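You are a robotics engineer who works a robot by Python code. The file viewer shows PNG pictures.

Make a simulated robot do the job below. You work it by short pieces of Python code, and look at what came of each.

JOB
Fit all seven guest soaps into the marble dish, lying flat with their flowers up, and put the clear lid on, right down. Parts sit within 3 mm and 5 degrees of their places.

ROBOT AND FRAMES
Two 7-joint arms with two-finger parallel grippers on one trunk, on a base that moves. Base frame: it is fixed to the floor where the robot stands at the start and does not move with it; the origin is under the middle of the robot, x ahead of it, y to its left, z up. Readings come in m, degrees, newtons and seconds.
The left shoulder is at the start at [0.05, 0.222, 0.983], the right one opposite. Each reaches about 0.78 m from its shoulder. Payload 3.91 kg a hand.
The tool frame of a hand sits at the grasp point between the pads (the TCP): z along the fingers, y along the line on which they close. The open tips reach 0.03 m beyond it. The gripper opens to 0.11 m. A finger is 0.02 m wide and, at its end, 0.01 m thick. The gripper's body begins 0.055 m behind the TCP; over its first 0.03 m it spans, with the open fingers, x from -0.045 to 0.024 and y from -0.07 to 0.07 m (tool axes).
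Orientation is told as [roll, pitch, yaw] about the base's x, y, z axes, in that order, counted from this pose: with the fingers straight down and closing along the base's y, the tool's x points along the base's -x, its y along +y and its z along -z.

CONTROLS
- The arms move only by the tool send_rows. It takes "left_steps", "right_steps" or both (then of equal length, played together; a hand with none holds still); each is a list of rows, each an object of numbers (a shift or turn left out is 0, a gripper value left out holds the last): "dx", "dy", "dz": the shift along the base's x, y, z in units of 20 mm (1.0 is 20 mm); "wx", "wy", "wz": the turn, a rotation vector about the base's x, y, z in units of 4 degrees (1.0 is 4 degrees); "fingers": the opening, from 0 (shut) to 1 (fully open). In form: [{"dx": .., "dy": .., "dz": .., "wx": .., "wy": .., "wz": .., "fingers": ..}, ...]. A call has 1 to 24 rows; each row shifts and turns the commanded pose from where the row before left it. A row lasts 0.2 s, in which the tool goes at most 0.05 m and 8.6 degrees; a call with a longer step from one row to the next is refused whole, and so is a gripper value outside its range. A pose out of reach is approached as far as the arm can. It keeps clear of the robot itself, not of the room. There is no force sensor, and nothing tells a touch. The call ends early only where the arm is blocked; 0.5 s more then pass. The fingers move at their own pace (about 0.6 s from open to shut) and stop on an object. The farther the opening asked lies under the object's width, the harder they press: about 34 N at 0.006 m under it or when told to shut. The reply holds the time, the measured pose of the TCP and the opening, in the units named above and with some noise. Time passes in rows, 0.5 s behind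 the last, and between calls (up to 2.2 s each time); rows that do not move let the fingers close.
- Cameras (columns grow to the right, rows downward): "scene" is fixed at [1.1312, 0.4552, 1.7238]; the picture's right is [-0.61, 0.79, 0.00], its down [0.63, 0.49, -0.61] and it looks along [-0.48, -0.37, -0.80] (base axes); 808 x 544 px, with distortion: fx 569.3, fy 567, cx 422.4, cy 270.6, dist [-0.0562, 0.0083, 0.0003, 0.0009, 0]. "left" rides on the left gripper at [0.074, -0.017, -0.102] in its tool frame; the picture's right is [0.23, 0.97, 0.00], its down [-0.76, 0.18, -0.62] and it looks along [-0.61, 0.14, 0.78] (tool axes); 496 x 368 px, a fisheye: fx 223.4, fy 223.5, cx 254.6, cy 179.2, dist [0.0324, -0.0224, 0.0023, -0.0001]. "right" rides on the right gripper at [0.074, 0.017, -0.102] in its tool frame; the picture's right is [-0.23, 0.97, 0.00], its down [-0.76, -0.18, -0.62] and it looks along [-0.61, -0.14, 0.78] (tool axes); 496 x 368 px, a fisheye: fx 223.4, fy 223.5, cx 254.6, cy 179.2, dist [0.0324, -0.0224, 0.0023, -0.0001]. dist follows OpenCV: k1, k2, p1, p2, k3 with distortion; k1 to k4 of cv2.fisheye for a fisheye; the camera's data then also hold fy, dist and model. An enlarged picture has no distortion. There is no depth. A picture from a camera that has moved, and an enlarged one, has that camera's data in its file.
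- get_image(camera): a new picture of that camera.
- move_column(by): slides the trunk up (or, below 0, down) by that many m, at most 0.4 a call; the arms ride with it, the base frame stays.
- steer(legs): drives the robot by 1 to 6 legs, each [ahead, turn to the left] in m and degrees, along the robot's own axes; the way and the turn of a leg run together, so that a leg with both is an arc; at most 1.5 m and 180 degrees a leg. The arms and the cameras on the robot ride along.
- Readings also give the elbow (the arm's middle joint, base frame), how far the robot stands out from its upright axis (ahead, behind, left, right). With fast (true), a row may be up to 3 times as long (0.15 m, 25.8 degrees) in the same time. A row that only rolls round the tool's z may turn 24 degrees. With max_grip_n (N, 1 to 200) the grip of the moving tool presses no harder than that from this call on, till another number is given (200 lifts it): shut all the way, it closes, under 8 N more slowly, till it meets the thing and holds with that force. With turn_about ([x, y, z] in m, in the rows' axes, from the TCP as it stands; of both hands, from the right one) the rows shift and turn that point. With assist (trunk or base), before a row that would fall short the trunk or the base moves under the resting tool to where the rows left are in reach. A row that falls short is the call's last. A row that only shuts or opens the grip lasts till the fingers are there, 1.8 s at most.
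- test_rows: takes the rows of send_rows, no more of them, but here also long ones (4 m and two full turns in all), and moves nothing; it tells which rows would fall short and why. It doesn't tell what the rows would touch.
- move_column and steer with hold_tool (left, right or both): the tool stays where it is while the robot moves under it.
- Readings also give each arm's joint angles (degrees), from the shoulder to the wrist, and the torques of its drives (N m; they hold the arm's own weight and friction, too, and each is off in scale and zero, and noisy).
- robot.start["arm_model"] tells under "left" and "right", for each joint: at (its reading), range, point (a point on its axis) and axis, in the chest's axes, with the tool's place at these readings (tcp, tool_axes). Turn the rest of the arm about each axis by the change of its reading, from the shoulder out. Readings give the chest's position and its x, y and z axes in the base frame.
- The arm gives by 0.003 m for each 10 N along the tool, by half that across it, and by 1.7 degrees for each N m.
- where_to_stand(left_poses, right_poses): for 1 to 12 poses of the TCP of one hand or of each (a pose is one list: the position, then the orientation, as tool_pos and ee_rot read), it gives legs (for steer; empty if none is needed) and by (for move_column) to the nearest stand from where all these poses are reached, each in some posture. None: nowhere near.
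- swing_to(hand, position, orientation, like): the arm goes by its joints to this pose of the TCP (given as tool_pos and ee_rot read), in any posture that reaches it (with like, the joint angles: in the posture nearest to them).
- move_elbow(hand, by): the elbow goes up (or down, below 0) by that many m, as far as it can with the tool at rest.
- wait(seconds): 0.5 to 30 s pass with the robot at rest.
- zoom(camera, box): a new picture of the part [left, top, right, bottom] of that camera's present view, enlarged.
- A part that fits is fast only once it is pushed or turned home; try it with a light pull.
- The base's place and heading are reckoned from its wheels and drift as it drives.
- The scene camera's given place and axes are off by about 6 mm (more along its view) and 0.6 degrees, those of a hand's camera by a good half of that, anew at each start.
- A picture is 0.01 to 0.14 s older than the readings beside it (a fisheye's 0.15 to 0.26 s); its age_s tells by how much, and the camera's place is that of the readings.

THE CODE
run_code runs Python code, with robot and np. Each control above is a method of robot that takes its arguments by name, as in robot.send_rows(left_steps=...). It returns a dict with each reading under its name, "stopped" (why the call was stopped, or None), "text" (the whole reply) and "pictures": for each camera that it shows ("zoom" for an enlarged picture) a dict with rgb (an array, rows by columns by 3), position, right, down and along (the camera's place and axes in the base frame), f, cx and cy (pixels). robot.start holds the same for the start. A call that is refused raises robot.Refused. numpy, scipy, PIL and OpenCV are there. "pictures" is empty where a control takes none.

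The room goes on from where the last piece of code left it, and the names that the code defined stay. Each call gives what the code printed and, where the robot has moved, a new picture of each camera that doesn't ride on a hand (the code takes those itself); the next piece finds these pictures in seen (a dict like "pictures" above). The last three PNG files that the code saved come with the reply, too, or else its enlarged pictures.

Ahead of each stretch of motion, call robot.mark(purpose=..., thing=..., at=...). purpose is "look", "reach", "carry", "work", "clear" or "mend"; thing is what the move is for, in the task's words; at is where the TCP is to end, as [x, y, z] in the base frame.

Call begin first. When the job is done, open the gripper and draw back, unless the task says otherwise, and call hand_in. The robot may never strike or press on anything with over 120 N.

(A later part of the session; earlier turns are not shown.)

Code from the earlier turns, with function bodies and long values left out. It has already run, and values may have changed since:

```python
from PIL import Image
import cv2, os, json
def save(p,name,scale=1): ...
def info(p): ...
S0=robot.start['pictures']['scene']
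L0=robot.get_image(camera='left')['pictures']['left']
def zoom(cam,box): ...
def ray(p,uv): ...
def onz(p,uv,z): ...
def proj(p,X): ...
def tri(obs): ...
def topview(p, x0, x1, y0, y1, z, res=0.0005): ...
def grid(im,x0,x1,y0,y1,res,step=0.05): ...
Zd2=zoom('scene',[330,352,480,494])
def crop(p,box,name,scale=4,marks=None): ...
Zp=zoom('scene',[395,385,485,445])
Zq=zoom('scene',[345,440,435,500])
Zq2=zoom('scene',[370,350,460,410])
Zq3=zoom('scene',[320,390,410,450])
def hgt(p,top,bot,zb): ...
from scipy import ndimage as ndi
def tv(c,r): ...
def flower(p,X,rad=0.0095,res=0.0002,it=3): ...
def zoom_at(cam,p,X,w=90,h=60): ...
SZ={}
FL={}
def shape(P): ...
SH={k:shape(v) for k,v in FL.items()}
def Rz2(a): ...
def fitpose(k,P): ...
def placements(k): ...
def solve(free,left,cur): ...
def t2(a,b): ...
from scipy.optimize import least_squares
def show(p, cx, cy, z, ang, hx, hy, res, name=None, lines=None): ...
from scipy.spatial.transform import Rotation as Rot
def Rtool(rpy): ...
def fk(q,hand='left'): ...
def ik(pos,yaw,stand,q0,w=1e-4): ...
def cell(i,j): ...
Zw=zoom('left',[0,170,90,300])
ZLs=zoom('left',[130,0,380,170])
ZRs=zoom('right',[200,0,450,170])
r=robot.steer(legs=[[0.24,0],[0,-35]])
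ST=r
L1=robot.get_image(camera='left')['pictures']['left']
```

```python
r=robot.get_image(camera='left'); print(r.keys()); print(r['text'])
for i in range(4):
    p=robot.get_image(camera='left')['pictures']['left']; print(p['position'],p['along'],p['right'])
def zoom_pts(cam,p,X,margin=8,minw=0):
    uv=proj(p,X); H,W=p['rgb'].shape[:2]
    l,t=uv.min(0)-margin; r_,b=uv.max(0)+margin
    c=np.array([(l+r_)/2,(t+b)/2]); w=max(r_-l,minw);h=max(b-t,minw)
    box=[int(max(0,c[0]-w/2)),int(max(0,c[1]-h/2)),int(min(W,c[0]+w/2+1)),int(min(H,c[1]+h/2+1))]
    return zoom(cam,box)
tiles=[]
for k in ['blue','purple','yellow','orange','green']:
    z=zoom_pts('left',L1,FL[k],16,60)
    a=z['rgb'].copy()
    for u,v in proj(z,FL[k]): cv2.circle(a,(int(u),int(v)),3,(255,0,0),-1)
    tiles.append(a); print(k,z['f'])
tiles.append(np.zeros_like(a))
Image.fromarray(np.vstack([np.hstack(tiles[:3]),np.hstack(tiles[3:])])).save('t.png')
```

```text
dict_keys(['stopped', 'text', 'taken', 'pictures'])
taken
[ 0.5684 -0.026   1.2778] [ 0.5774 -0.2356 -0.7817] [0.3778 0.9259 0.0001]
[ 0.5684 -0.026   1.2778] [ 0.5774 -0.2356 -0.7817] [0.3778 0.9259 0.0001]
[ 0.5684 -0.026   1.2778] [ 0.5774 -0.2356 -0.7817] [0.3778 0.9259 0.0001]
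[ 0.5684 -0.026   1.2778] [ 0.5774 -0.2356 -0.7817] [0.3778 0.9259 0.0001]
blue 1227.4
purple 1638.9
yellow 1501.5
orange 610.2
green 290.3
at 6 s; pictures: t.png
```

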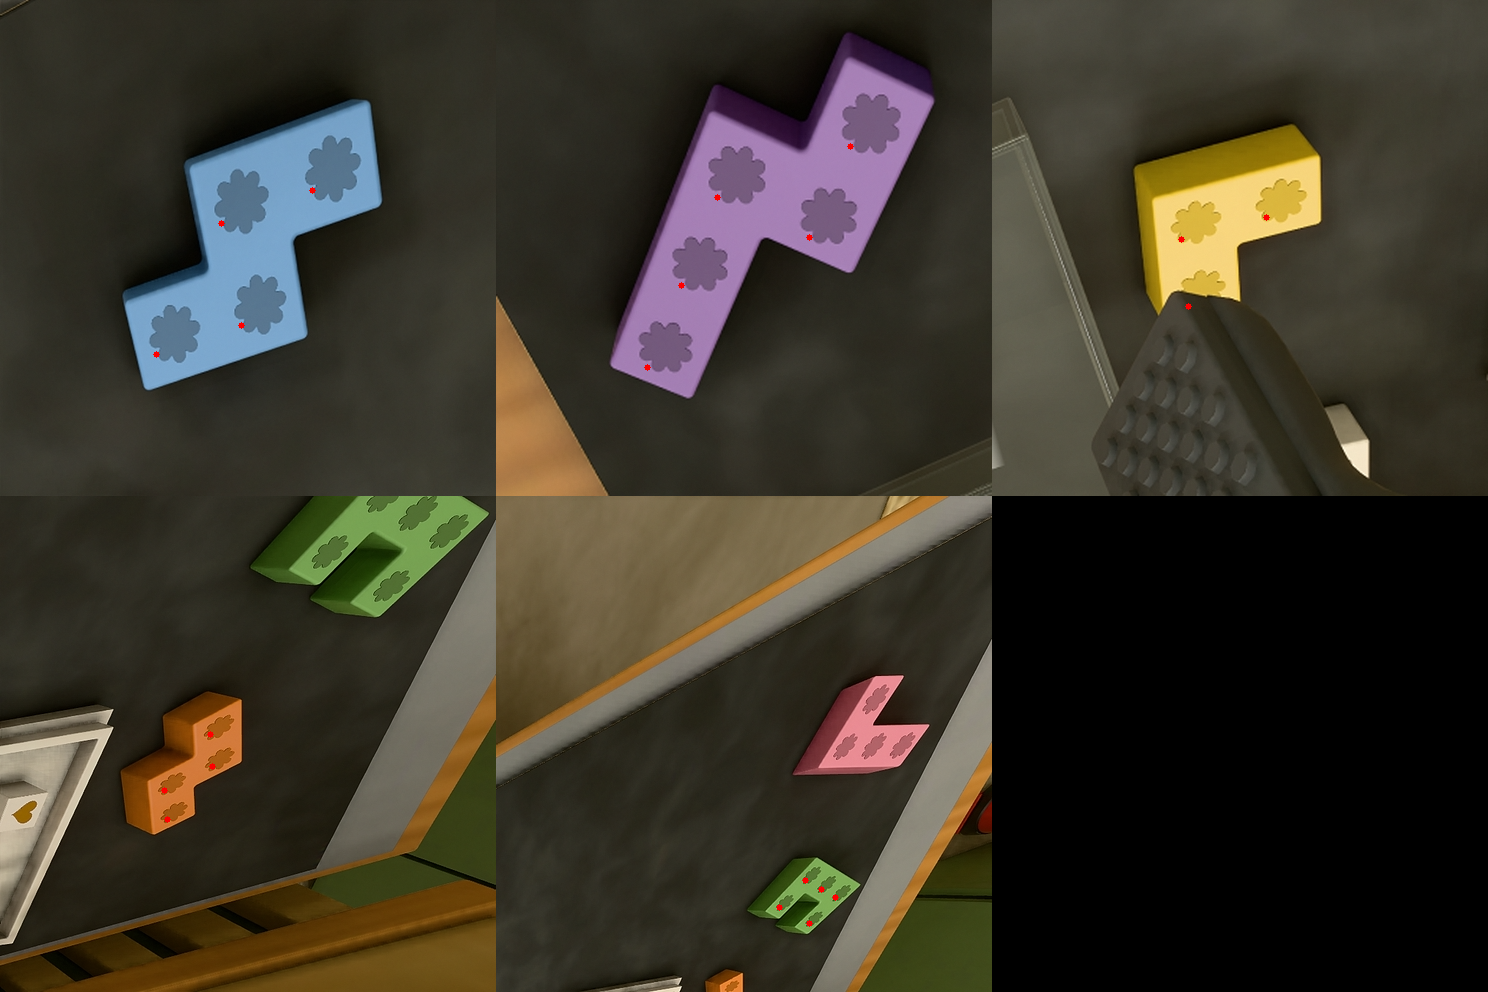

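```python
PITCH=0.024
# flower template from the white soap
TRES=0.00015; TH=0.0093
def patch(p,X,ang,h,res=TRES,Rm=None):
    n=int(round(h/res)); s=np.arange(-n,n+1)*res
    A,B=np.meshgrid(s,s,indexing='ij')
    if Rm is None: Rm=Rot.from_euler('z',ang,degrees=True).as_matrix()
    P=np.array(X)+A.reshape(-1,1)*Rm[:,0]+B.reshape(-1,1)*Rm[:,1]
    uv=proj(p,P).astype(np.float32).reshape(A.shape+(2,))
    return cv2.remap(np.ascontiguousarray(p['rgb']),uv[...,0],uv[...,1],cv2.INTER_CUBIC).astype(np.float32),Rm
aw=fitpose('white',FL['white'])[1]
T=np.mean([patch(SZ['white'],X,aw,TH)[0].mean(2) for X in FL['white']],0)
T=np.mean([np.rot90(t,k) for t in (T,T.T) for k in range(4)],0).astype(np.float32)
def match(p,X,ang,search=0.003,Rm=None):
    X=np.array(X,float)
    for it in range(2):
        g,Rm_=patch(p,X,ang,TH+(search if it==0 else 0.0009),Rm=Rm); g=g.mean(2)
        c=cv2.matchTemplate(g,T,cv2.TM_CCOEFF_NORMED)
        i,j=np.unravel_index(np.argmax(c),c.shape); n=c.shape[0]//2
        if not(0<i<c.shape[0]-1 and 0<j<c.shape[1]-1): return X,0
        di=0.5*(c[i-1,j]-c[i+1,j])/(c[i-1,j]-2*c[i,j]+c[i+1,j]); dj=0.5*(c[i,j-1]-c[i,j+1])/(c[i,j-1]-2*c[i,j]+c[i,j+1])
        X=X+(i+di-n)*TRES*Rm_[:,0]+(j+dj-n)*TRES*Rm_[:,1]
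    return X,float(c[i,j])
def camRt(p):
    R=np.c_[p['right'],p['down'],p['along']]; u,_,vt=np.linalg.svd(R); return u@vt,np.array(p['position'],float)
def withpose(p,R,t):
    q=dict(p); q['right'],q['down'],q['along']=R[:,0],R[:,1],R[:,2]; q['position']=t; return q
def corr(R,t,c): return R@Rot.from_rotvec(c[3:6]).as_matrix(), t+R@c[:3]
CAL={'scene':np.zeros(6),'left':np.zeros(6),'zt':0.888}
def fixed(p,cam,extra=None):
    R,t=corr(*camRt(p),CAL[cam])
    if extra is not None: R,t=corr(R,t,extra)
    return withpose(p,R,t)
def bearing(p,X):
    R,t=camRt(p); d=(np.array(X)-t)@R; return d/np.linalg.norm(d)
POSE={}
for k in FL:
    c,a,_=fitpose(k,FL[k]); POSE[k]=np.array([c[0],c[1],a])
def flowers(k,pose,z):
    q=(SH[k]-SH[k].mean(0))*PITCH
    return np.c_[q@Rz2(np.radians(pose[2])).T+pose[:2],np.full(len(q),z)]
VIEWS=[]
ob=[]
for k in FL:
    for i,X in enumerate(FL[k]):
        z=fixed(SZ[k],'scene'); Y,s=match(z,X,POSE[k][2]); ob.append((k,i,bearing(z,Y)))
        if s<0.95: print(k,i,s)
VIEWS.append(dict(cam='scene',Rt=camRt(S0),obs=ob))
def observe(cam,base,keys,search=0.004,thr=0.9,verbose=True):
    ob=[]; pb=fixed(base,cam)
    for k in keys:
        F=flowers(k.split('_')[0],POSE[k],CAL['zt']+(ZD if k.endswith('_in') else 0))
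        uv=proj(pb,F); H,W=base['rgb'].shape[:2]
        ang=np.degrees(np.arccos([bearing(pb,X)[2] for X in F]))
        ok=(uv[:,0]>5)&(uv[:,0]<W-5)&(uv[:,1]>5)&(uv[:,1]<H-5)&(ang<62)
        if not ok.any(): continue
        ring=np.vstack([F[ok]+[dx,dy,0] for dx in(-.016,.016) for dy in(-.016,.016)])
        z=fixed(zoom_pts(cam,pb,ring,2,60),cam); sc=[]
        for i,X in enumerate(F):
            if not ok[i]: continue
            Y,s=match(z,X,POSE[k][2],search); sc.append((round(s,2),((Y-X)[:2]*1000).round(1).tolist()))
            if s>thr: ob.append((k,i,bearing(z,Y)))
        if verbose: print(k,sc)
    return dict(cam=cam,Rt=camRt(base),obs=ob)
ZD=0.0095
def bundle(verbose=True):
    keys=sorted({o[0] for v in VIEWS for o in v['obs']}); hv=[v for v in VIEWS if v['cam']=='left']
    x0=np.r_[CAL['scene'],CAL['left'],CAL['zt'],ZD,np.concatenate([POSE[k] for k in keys]),np.concatenate([v.get('e',np.zeros(6)) for v in hv])]
    def f(x,parts=False):
        cs,cl,zt,zd=x[:6],x[6:12],x[12],x[13]; F={k:flowers(k.split('_')[0],x[14+3*i:17+3*i],zt+(zd if k.endswith('_in') else 0)) for i,k in enumerate(keys)}
        o=14+3*len(keys); res=[];pr=[]
        for v in VIEWS:
            R,t=corr(*v['Rt'],cs if v['cam']=='scene' else cl)
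            if v['cam']=='left':
                e=x[o:o+6];o+=6; R,t=corr(R,t,e); pr+=[e[:3]/0.0004,e[3:]/0.0012]
            if not v['obs']: res.append(np.zeros(0)); continue
            X=np.array([F[k][i] for k,i,b in v['obs']]); B=np.array([b for k,i,b in v['obs']])
            d=(X-t)@R; n=np.linalg.norm(d,axis=1,keepdims=True); d/=n
            sig=0.00008 if v['cam']=='scene' else 0.0005
            res.append(((d-B)/sig).ravel())
        pr+=[cs[:3]/0.012,cs[3:]/0.02,cl[:3]/0.003,cl[3:]/0.006,[(zd-0.0095)/0.002]]
        if parts: return res
        return np.concatenate(res+pr)
    s=least_squares(f,x0,x_scale='jac',loss='soft_l1',f_scale=2); x=s.x
    CAL['scene'],CAL['left'],CAL['zt']=x[:6],x[6:12],x[12]; globals()['ZD']=x[13]
    for i,k in enumerate(keys): POSE[k]=x[14+3*i:17+3*i]
    o=14+3*len(keys)
    for v in hv: v['e']=x[o:o+6];o+=6
    sd=np.sqrt(np.diag(np.linalg.inv(s.jac.T@s.jac)))
    if verbose:
        print('scene',(x[:3]*1000).round(1),np.degrees(x[3:6]).round(2),'left',(x[6:9]*1000).round(1),np.degrees(x[9:12]).round(2),'+-',(sd[6:9]*1000).round(1),'zt %.4f +-%.4f zd %.4f'%(x[12],sd[12],x[13]))
        print('rms',[round(float(np.sqrt((r**2).mean())),2) for r in f(x,True) if len(r)])
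v=observe('left',L1,['blue','purple','yellow','orange','green'],search=0.011); VIEWS.append(v); bundle()
print(POSE)
```

```text
blue [(0.99, [-2.6, 6.0]), (0.99, [-2.6, 6.1]), (0.99, [-2.7, 6.1]), (0.99, [-2.8, 6.2])]
purple [(0.99, [-3.2, 6.2]), (0.99, [-3.4, 6.3]), (0.99, [-3.3, 6.4]), (0.99, [-3.4, 6.5]), (0.99, [-3.6, 6.5])]
yellow [(0.98, [-4.3, 4.4]), (0.98, [-4.4, 4.6]), (0.37, [5.1, 5.3])]
orange [(0.96, [-4.3, 2.3]), (0.97, [-4.0, 2.5]), (0.96, [-3.9, 2.4]), (0.97, [-3.7, 2.6])]
green [(0.93, [-3.6, 2.5]), (0.94, [-3.4, 2.5]), (0.96, [-3.3, 2.7]), (0.96, [-3.2, 3.0]), (0.94, [-3.4, 2.9])]
scene [ 2.5 -2.2 -0.7] [-0.31  0.18  0.12] left [-0.   0.1  0.2] [-0.09  0.06  0.06] +- [2.9 2.9 2.9] zt 0.8860 +-0.0030 zd 0.0095
rms [0.09, 0.13]
{'orange': array([   0.8608,    0.358 , -163.3016]), 'green': array([  0.7564,   0.4139, 140.2077]), 'pink': array([   0.6373,    0.4046, -111.3876]), 'yellow': array([  0.837 ,   0.0554, -95.1281]), 'white': array([  0.9517,   0.0628, -95.1267]), 'blue': array([  0.6176,   0.0019, -95.5069]), 'purple': array([  0.6995,  -0.0983, -46.5477])}
at 6 s; pictures: 058_zoom.png, 059_zoom.png, 060_zoom.png
```

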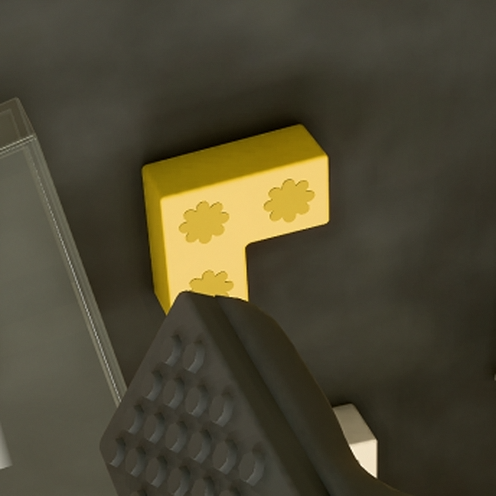

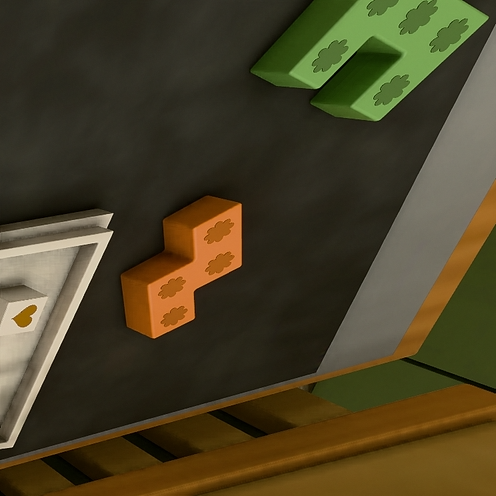

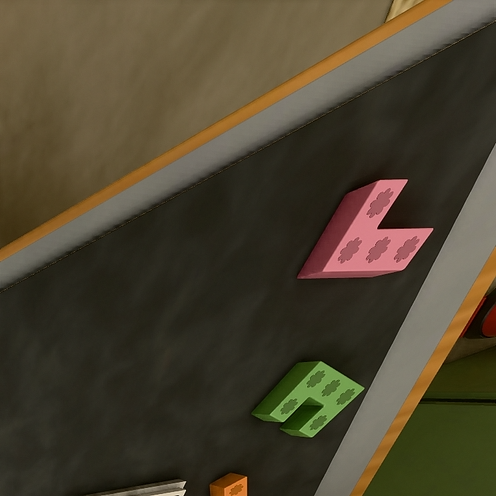

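```python
def edge_obs(p,A,B,n=14,half=0.0015,pol=0,ming=4,t0=0.08,t1=0.92):
    # points of strongest step across the 3D segment A-B; returns bearings
    A=np.array(A);B=np.array(B); out=[]; H,W=p['rgb'].shape[:2]; g=p['rgb'].astype(np.float32).mean(2)
    d=(B-A)/np.linalg.norm(B-A)
    for t in np.linspace(t0,t1,n):
        X=A+(B-A)*t; v=X-p['position']; nn=np.cross(d,v); nn/=np.linalg.norm(nn)
        if (v@p['along'])<0.3*np.linalg.norm(v): continue
        s=np.arange(-half,half+1e-9,0.00005); w=np.linspace(-0.0015,0.0015,9)
        P=X+s[:,None,None]*nn+w[None,:,None]*d
        uv=proj(p,P.reshape(-1,3)).astype(np.float32).reshape(len(s),len(w),2)
        if uv.min()<2 or uv[...,0].max()>W-3 or uv[...,1].max()>H-3: continue
        pr=cv2.remap(g,uv[...,0],uv[...,1],cv2.INTER_LINEAR).mean(1)
        gr=ndi.gaussian_filter1d(pr,3,order=1,mode='nearest')*10
        gr=np.abs(gr) if pol==0 else gr*pol
        i=np.argmax(gr)
        if 2<i<len(s)-3 and gr[i]>ming:
            di=0.5*(gr[i-1]-gr[i+1])/(gr[i-1]-2*gr[i]+gr[i+1])
            out.append(X+(s[i]+di*0.00005)*nn)
    return out
def rect(c,a,hx,hy,z,off=(0,0)):
    q=(np.array([[-hx,-hy],[hx,-hy],[hx,hy],[-hx,hy]])+off)@Rz2(np.radians(a)).T+c
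    P=np.c_[q,np.full(4,z)]; return [(P[i],P[(i+1)%4]) for i in range(4)]
def overlay(p,segs,name=None,scale=2,pts=None):
    a=cv2.resize(np.ascontiguousarray(p['rgb']),None,fx=scale,fy=scale,interpolation=cv2.INTER_CUBIC)
    for A,B in segs:
        uv=(proj(p,np.linspace(A,B,12))+0.5)*scale-0.5
        if np.abs(uv).max()<2e4: cv2.polylines(a,[np.round(uv*16).astype(np.int32)],False,(255,0,0),1,cv2.LINE_AA,4)
    if pts is not None and len(pts):
        for u,v in (proj(p,pts)+0.5)*scale-0.5: cv2.circle(a,(int(round(u)),int(round(v))),2,(0,255,255),-1)
    if name: Image.fromarray(a).save(name)
    return a
pS=fixed(Zd2,'scene'); zt=CAL['zt']
ci=onz(pS,[(440,42),(627,244),(349,474),(169,246)],zt-0.0005); print(ci.mean(0))
DC=ci.mean(0)[:2]; DA=-12.1
pL=fixed(L1,'left',VIEWS[-1]['e'])
ZdL=zoom_pts('left',pL,np.array([s[0] for s in rect(DC,DA,0.085,0.075,zt-0.01)]),2)
pLz=fixed(ZdL,'left',VIEWS[-1]['e'])
segs=rect(DC,DA,0.0726,0.0606,zt-0.0005)+rect(DC,DA,0.0786,0.0666,zt-0.0005)+rect(DC,DA,0.084,0.072,zt-0.011)+rect(DC,DA,0.0114,0.0114,zt+0.01,(-0.036,0.024))
overlay(pS,segs,'o1.png');overlay(pLz,segs,'o2.png')
F1a=zoom('left',[125,105,185,185]);F1b=zoom('left',[305,140,375,220])
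Image.fromarray(np.hstack([F1a['rgb'],F1b['rgb']])).resize((1488,744),Image.BICUBIC).save('f.png')
```

```text
[0.8698 0.2202 0.8855]
at 6 s; pictures: o1.png, o2.png, f.png
```

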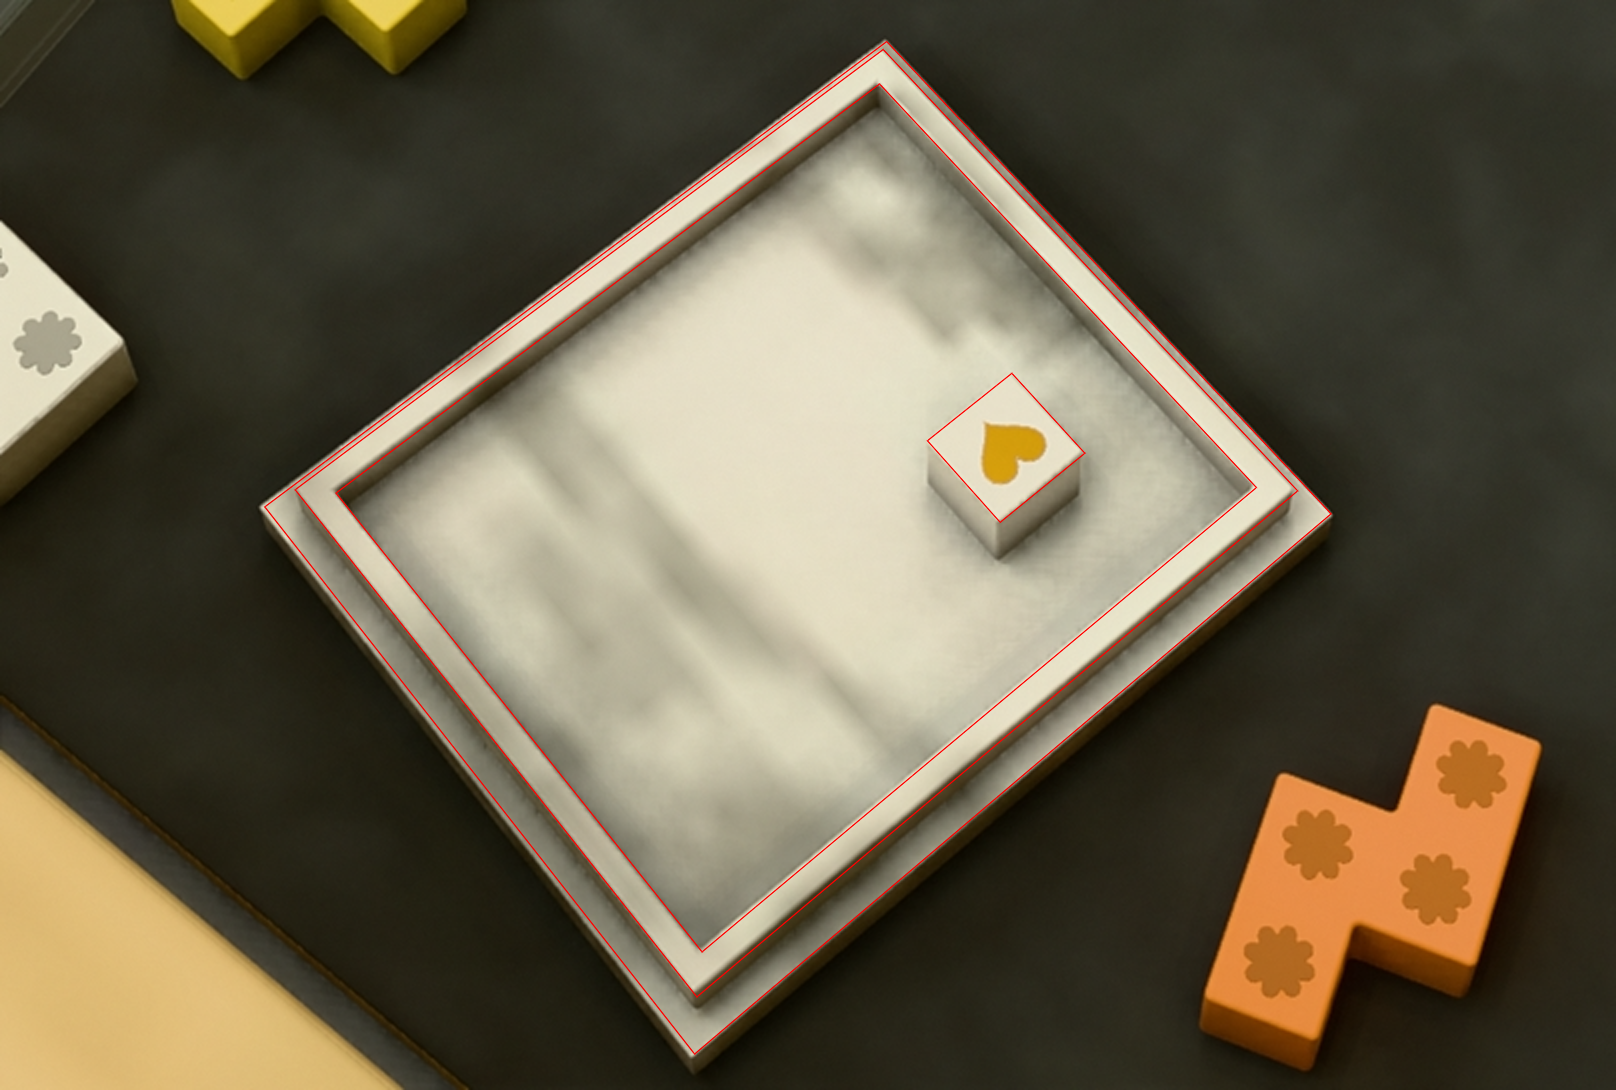

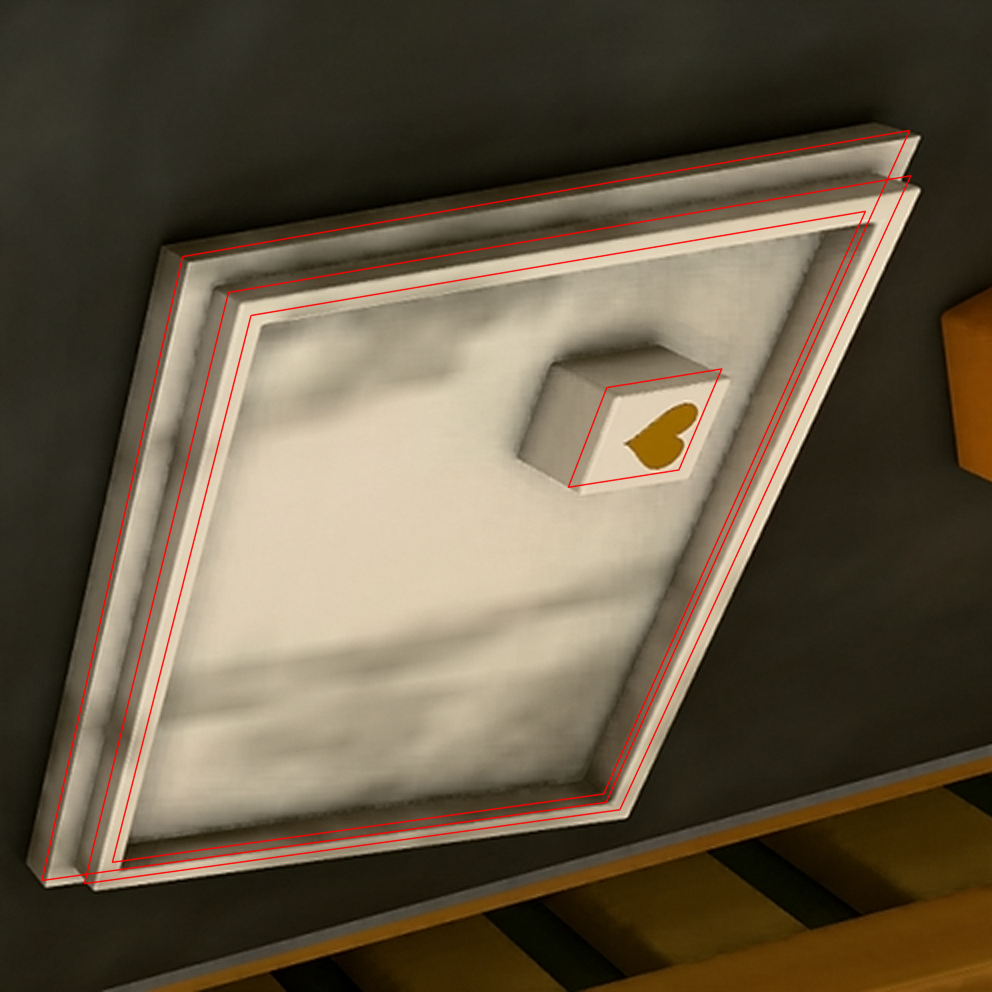

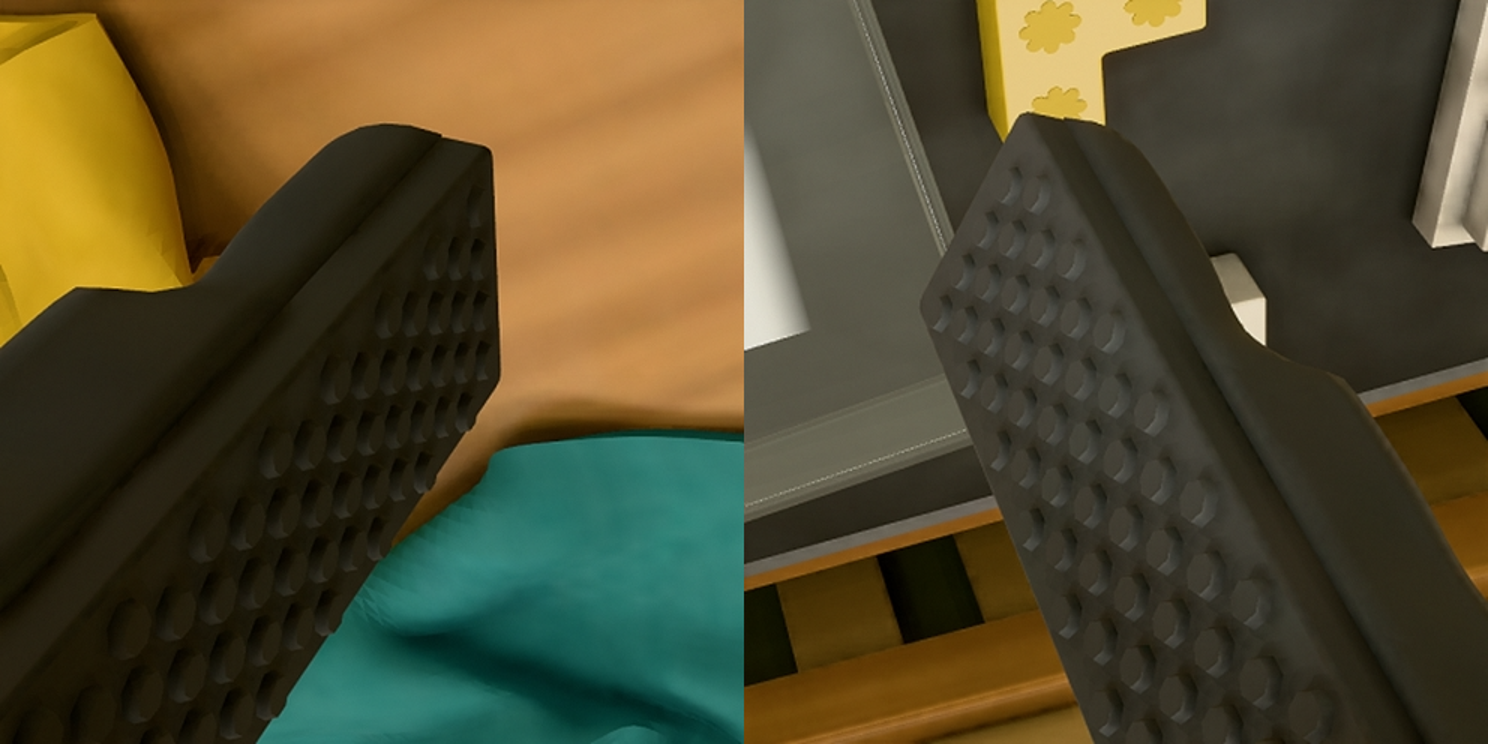

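```python
DP=dict(x=0.8703,y=0.2208,a=-12.15,zf=-0.0095,zr=0.0015,zp=0.0115,ix=0.0726,iy=0.0606,ox=0.078,oy=0.066,sx=0.084,sy=0.072,ph=0.0114)
def dish_segs(D):
    c=np.array([D['x'],D['y']]);zt=CAL['zt']
    return {'in':rect(c,D['a'],D['ix'],D['iy'],zt+D['zr']),'out':rect(c,D['a'],D['ox'],D['oy'],zt+D['zr']),
            'slab':rect(c,D['a'],D['sx'],D['sy'],zt+D['zf']),'post':rect(c,D['a'],D['ph'],D['ph'],zt+D['zp'],(-0.036,0.024))}
# edges: 0: -j side, 1: +i side, 2: +j side, 3: -i side
DV=[]  # (raw picture, cam, view, list of edges)
allE=[(g,e) for g in ('in','out','slab','post') for e in range(4)]
DV.append((Zd2,'scene',None,[x for x in allE if x not in [('out',0),('out',3),('slab',0)]]))
for z in (Zp,Zq,Zq2,Zq3): DV.append((z,'scene',None,[x for x in allE if x not in [('out',0),('out',3),('slab',0)]]))
DV.append((ZdL,'left',VIEWS[1],[x for x in allE if x not in [('slab',1),('slab',2)]]))
def fit_dish(free=None,half=0.0012,verbose=True):
    keys=free or list(DP)
    for it in range(3):
        S=dish_segs(DP); O=[]
        for n,(z,cam,v,E) in enumerate(DV):
            p=fixed(z,cam,None if v is None else v['e'])
            for g,e in E:
                for X in edge_obs(p,*S[g][e],n=5 if g=='post' else 16,half=half if it==0 else 0.0008,t0=0.2 if g=='post' else 0.06,t1=0.8 if g=='post' else 0.94):
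                    O.append((n,g,e,p['position'],(X-p['position'])/np.linalg.norm(X-p['position'])))
        def f(x):
            D=dict(DP);D.update(zip(keys,x));S=dish_segs(D);r=[]
            for n,g,e,o,d in O:
                A,B=S[g][e]; nn=np.cross(B-A,d); nn/=np.linalg.norm(nn); r.append((A-o)@nn*1000)
            return np.array(r)
        s=least_squares(f,[DP[k] for k in keys],loss='soft_l1',f_scale=0.15,x_scale='jac'); DP.update(zip(keys,s.x))
    if verbose:
        print({k:round(float(v),5) for k,v in DP.items()})
        for n in range(len(DV)):
            d={}
            for o,r in zip(O,s.fun):
                if o[0]==n: d.setdefault((o[1],o[2]),[]).append(r)
            print(n,{'%s%d'%k:round(float(np.median(v)),2) for k,v in d.items()})
fit_dish()
segs=sum(dish_segs(DP).values(),[])
overlay(pS,segs,'o1.png');_=overlay(pLz,segs,'o2.png')
```

```text
{'x': 0.87083, 'y': 0.22051, 'a': -12.17014, 'zf': -0.00889, 'zr': 0.00265, 'zp': 0.01263, 'ix': 0.07246, 'iy': 0.0605, 'ox': 0.07803, 'oy': 0.06621, 'sx': 0.08429, 'sy': 0.07239, 'ph': 0.01132}
0 {'in0': 0.03, 'in1': -0.01, 'in2': -0.06, 'in3': -0.0, 'out1': -0.0, 'out2': -0.11, 'slab1': -0.01, 'slab2': -0.08, 'slab3': 0.07, 'post0': 0.09, 'post1': -0.01, 'post2': -0.07, 'post3': 0.03}
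1 {'in2': 0.11, 'in3': 0.04, 'out2': 0.06, 'slab2': -0.0, 'slab3': -0.01, 'post0': -0.08, 'post1': -0.0, 'post2': 0.07, 'post3': 0.03}
2 {'in1': -0.01, 'in2': 0.15, 'out1': -0.03, 'out2': 0.11, 'slab1': -0.05, 'slab2': 0.09}
3 {'in0': -0.21, 'in3': -0.01, 'slab3': -0.03, 'post0': -0.19, 'post3': -0.06}
4 {'in0': -0.14, 'in1': -0.02, 'out1': -0.02, 'slab1': -0.04}
5 {'in0': 0.13, 'in1': 0.08, 'in2': -0.06, 'in3': -0.0, 'out0': -0.0, 'out1': 0.07, 'out2': 0.04, 'out3': -0.02, 'slab0': 0.04, 'slab3': 0.04, 'post0': 0.22, 'post1': 0.13, 'post2': 0.08, 'post3': -0.21}
at 6 s; pictures: o1.png, o2.png
```

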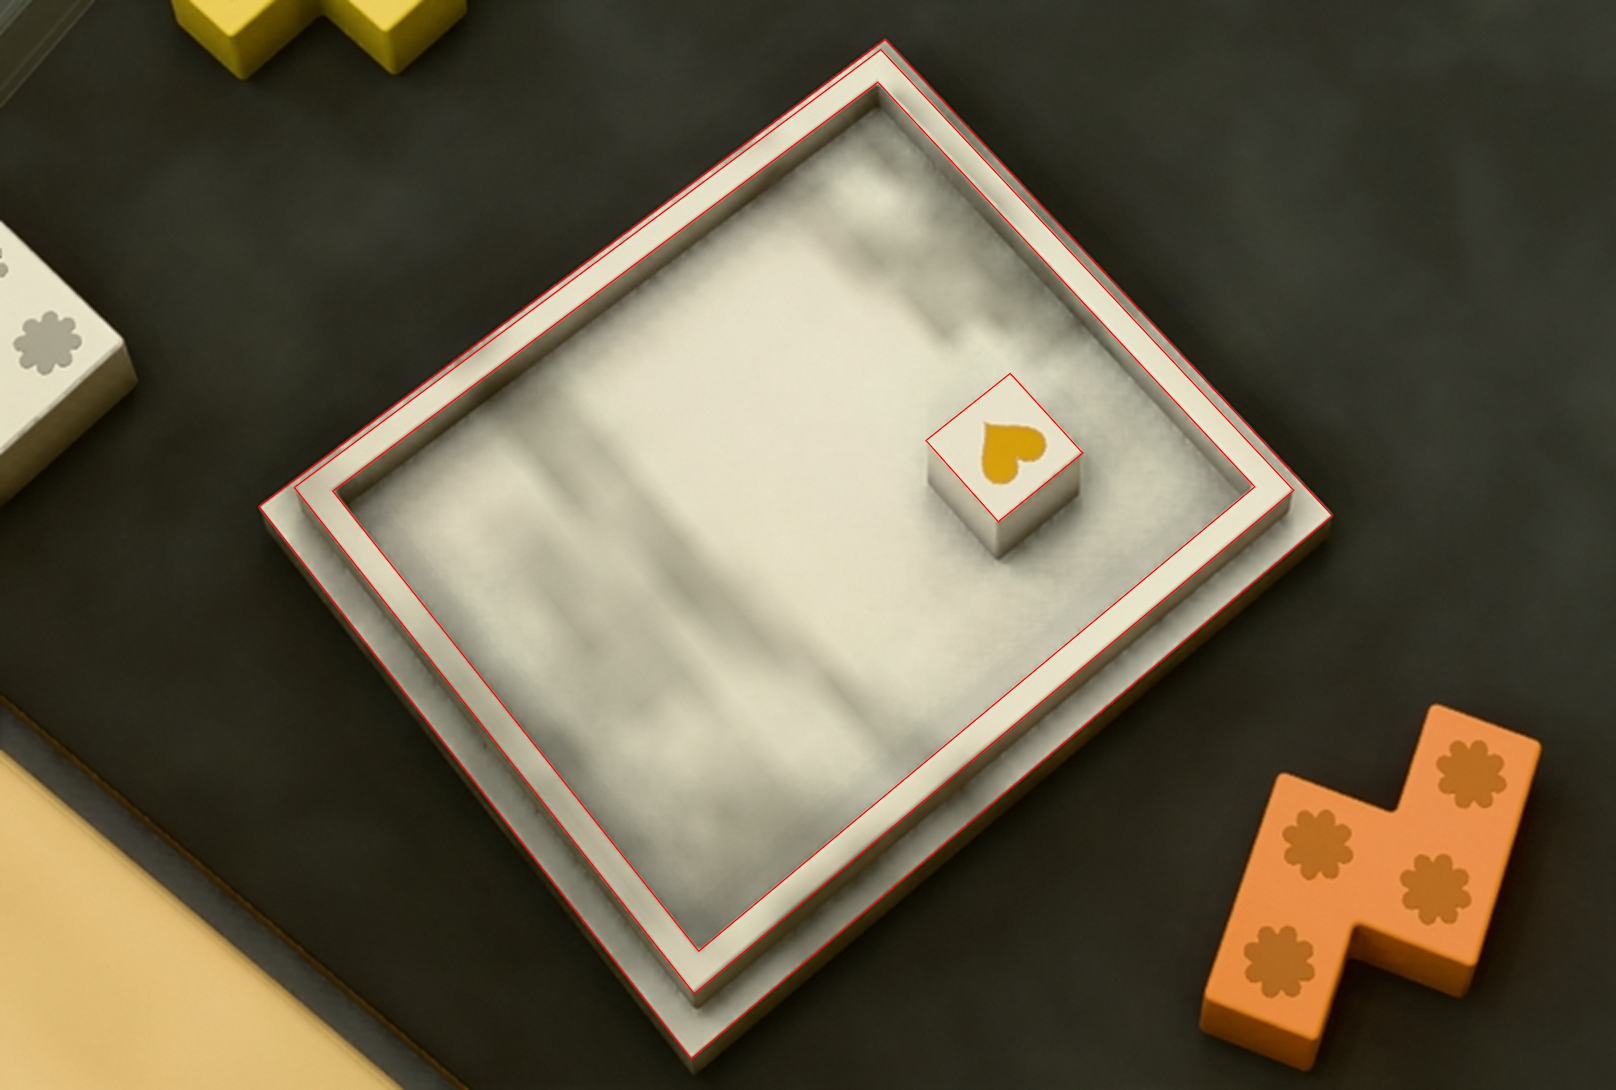

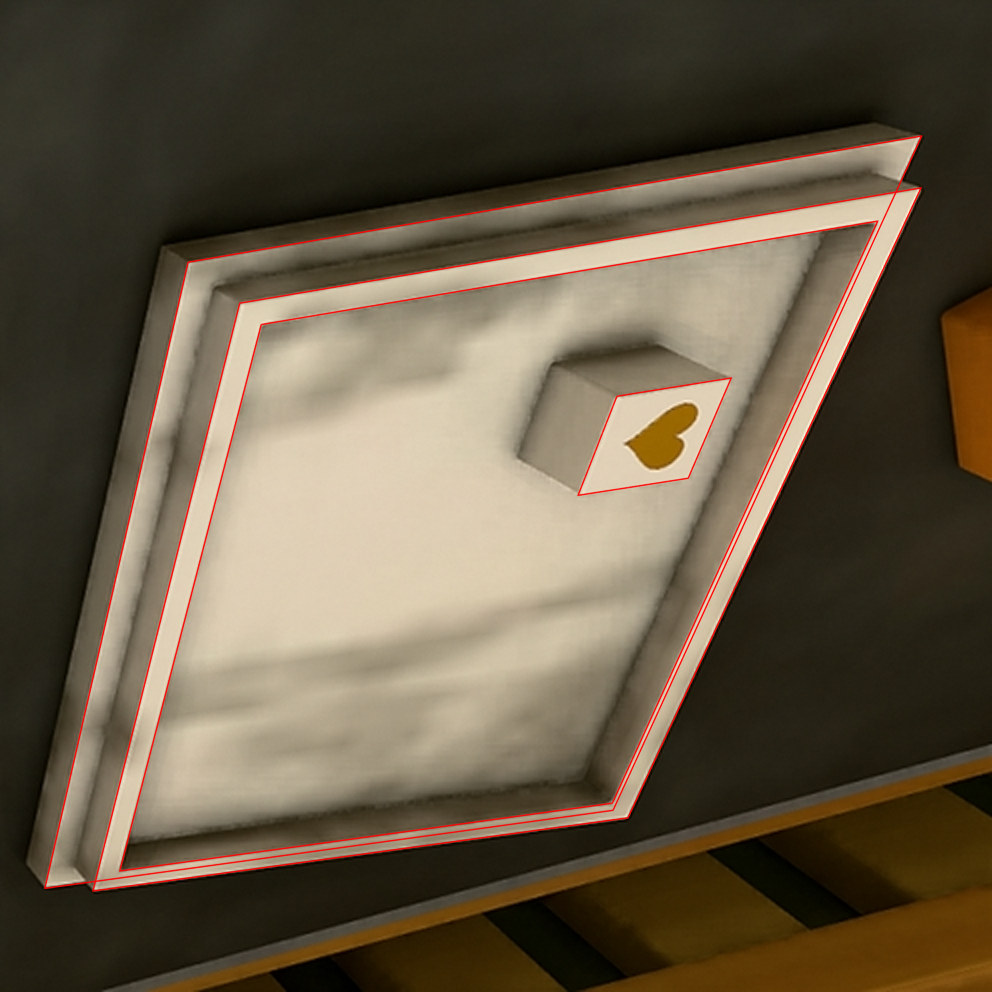

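```python
# nominal mount from readings
def toolRt(r): return Rtool(r['left_ee_rot']),np.array(r['left_tool_pos'])
for r_,p_ in ((robot.start,L0),(ST,L1)):
    Rt_,tt=toolRt(r_); Rc,tc=camRt(p_); print(Rt_.T@(tc-tt)); print(Rt_.T@Rc)
Rt_,tt=toolRt(ST); Rc,tc=camRt(L1)
al=np.array([-0.6073,0.1417,0.7818])
MOUNT_R=Rt_.T@Rc; MOUNT_t=np.array([0.074,-0.017,-0.1015])
def intool(p):
    R,t=corr(MOUNT_R,MOUNT_t,CAL['left']); return withpose(p,R,t)
tips=[(F1a,(493,146)),(F1a,(500,382)),(F1b,(1022-744,110)),(F1b,(917-744,305))]
for z,uv in tips:
    p=intool(z); d=ray(p,(np.array(uv)+0.5)/1.5-0.5)[0]; o=p['position']
    print('z=.03:',o+d*(0.03-o[2])/d[2])
# mat height
pb=fixed(zoom_pts('left',pL,flowers('yellow',POSE['yellow'],zt),16,60),'left',VIEWS[1]['e'])
def outline(k,inset=0.0006):
    cells={tuple(c) for c in SH[k].tolist()}; m=SH[k].mean(0); E=[]
    for (i,j) in cells:
        for d in ((1,0),(-1,0),(0,1),(0,-1)):
            if (i+d[0],j+d[1]) in cells: continue
            d=np.array(d); t=np.array([-d[1],d[0]]); c=(np.array([i,j])-m)*PITCH+d*(PITCH/2-inset); ends=[]
            for s in (-1,1):
                n1=(i+s*t[0],j+s*t[1]) in cells; n2=(i+s*t[0]+d[0],j+s*t[1]+d[1]) in cells
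                ends.append(c+s*t*(PITCH/2+(-inset if not n1 else (inset if n2 else 0))))
            E.append(ends)
    return np.array(E)
def piece_segs(k,pose,z):
    E=outline(k)@Rz2(np.radians(pose[2])).T+pose[:2]
    return [(np.r_[a,z],np.r_[b,z]) for a,b in E]
a1=overlay(pb,piece_segs('yellow',POSE['yellow'],zt)+piece_segs('yellow',POSE['yellow'],zt-0.022))
a2=overlay(pLz,rect(np.array([DP['x'],DP['y']]),DP['a'],DP['sx'],DP['sy'],zt-0.022)+rect(np.array([DP['x'],DP['y']]),DP['a'],DP['ph'],DP['ph'],zt+DP['zf'],(-0.036,0.024))+rect(np.array([DP['x'],DP['y']]),DP['a'],DP['ix'],DP['iy'],zt+DP['zf']))
Image.fromarray(np.hstack([a1,a2])).save('o1.png')
_=overlay(fixed(SZ['purple'],'scene'),piece_segs('purple',POSE['purple'],zt)+piece_segs('purple',POSE['purple'],zt-0.022),'o2.png')
```

```text
[ 0.0737 -0.0169 -0.1017]
[[ 0.2243 -0.7629 -0.6064]
 [ 0.9745  0.1755  0.1396]
 [-0.0001 -0.6222  0.7828]]
[ 0.0732 -0.0158 -0.1007]
[[ 0.2267 -0.7614 -0.6074]
 [ 0.974   0.1771  0.1414]
 [-0.0001 -0.6236  0.7817]]
z=.03: [ 0.0098 -0.0617  0.03  ]
z=.03: [-0.0108 -0.0618  0.03  ]
z=.03: [0.0097 0.055  0.03  ]
z=.03: [-0.0106  0.0548  0.03  ]
at 6 s; pictures: o1.png, o2.png
```

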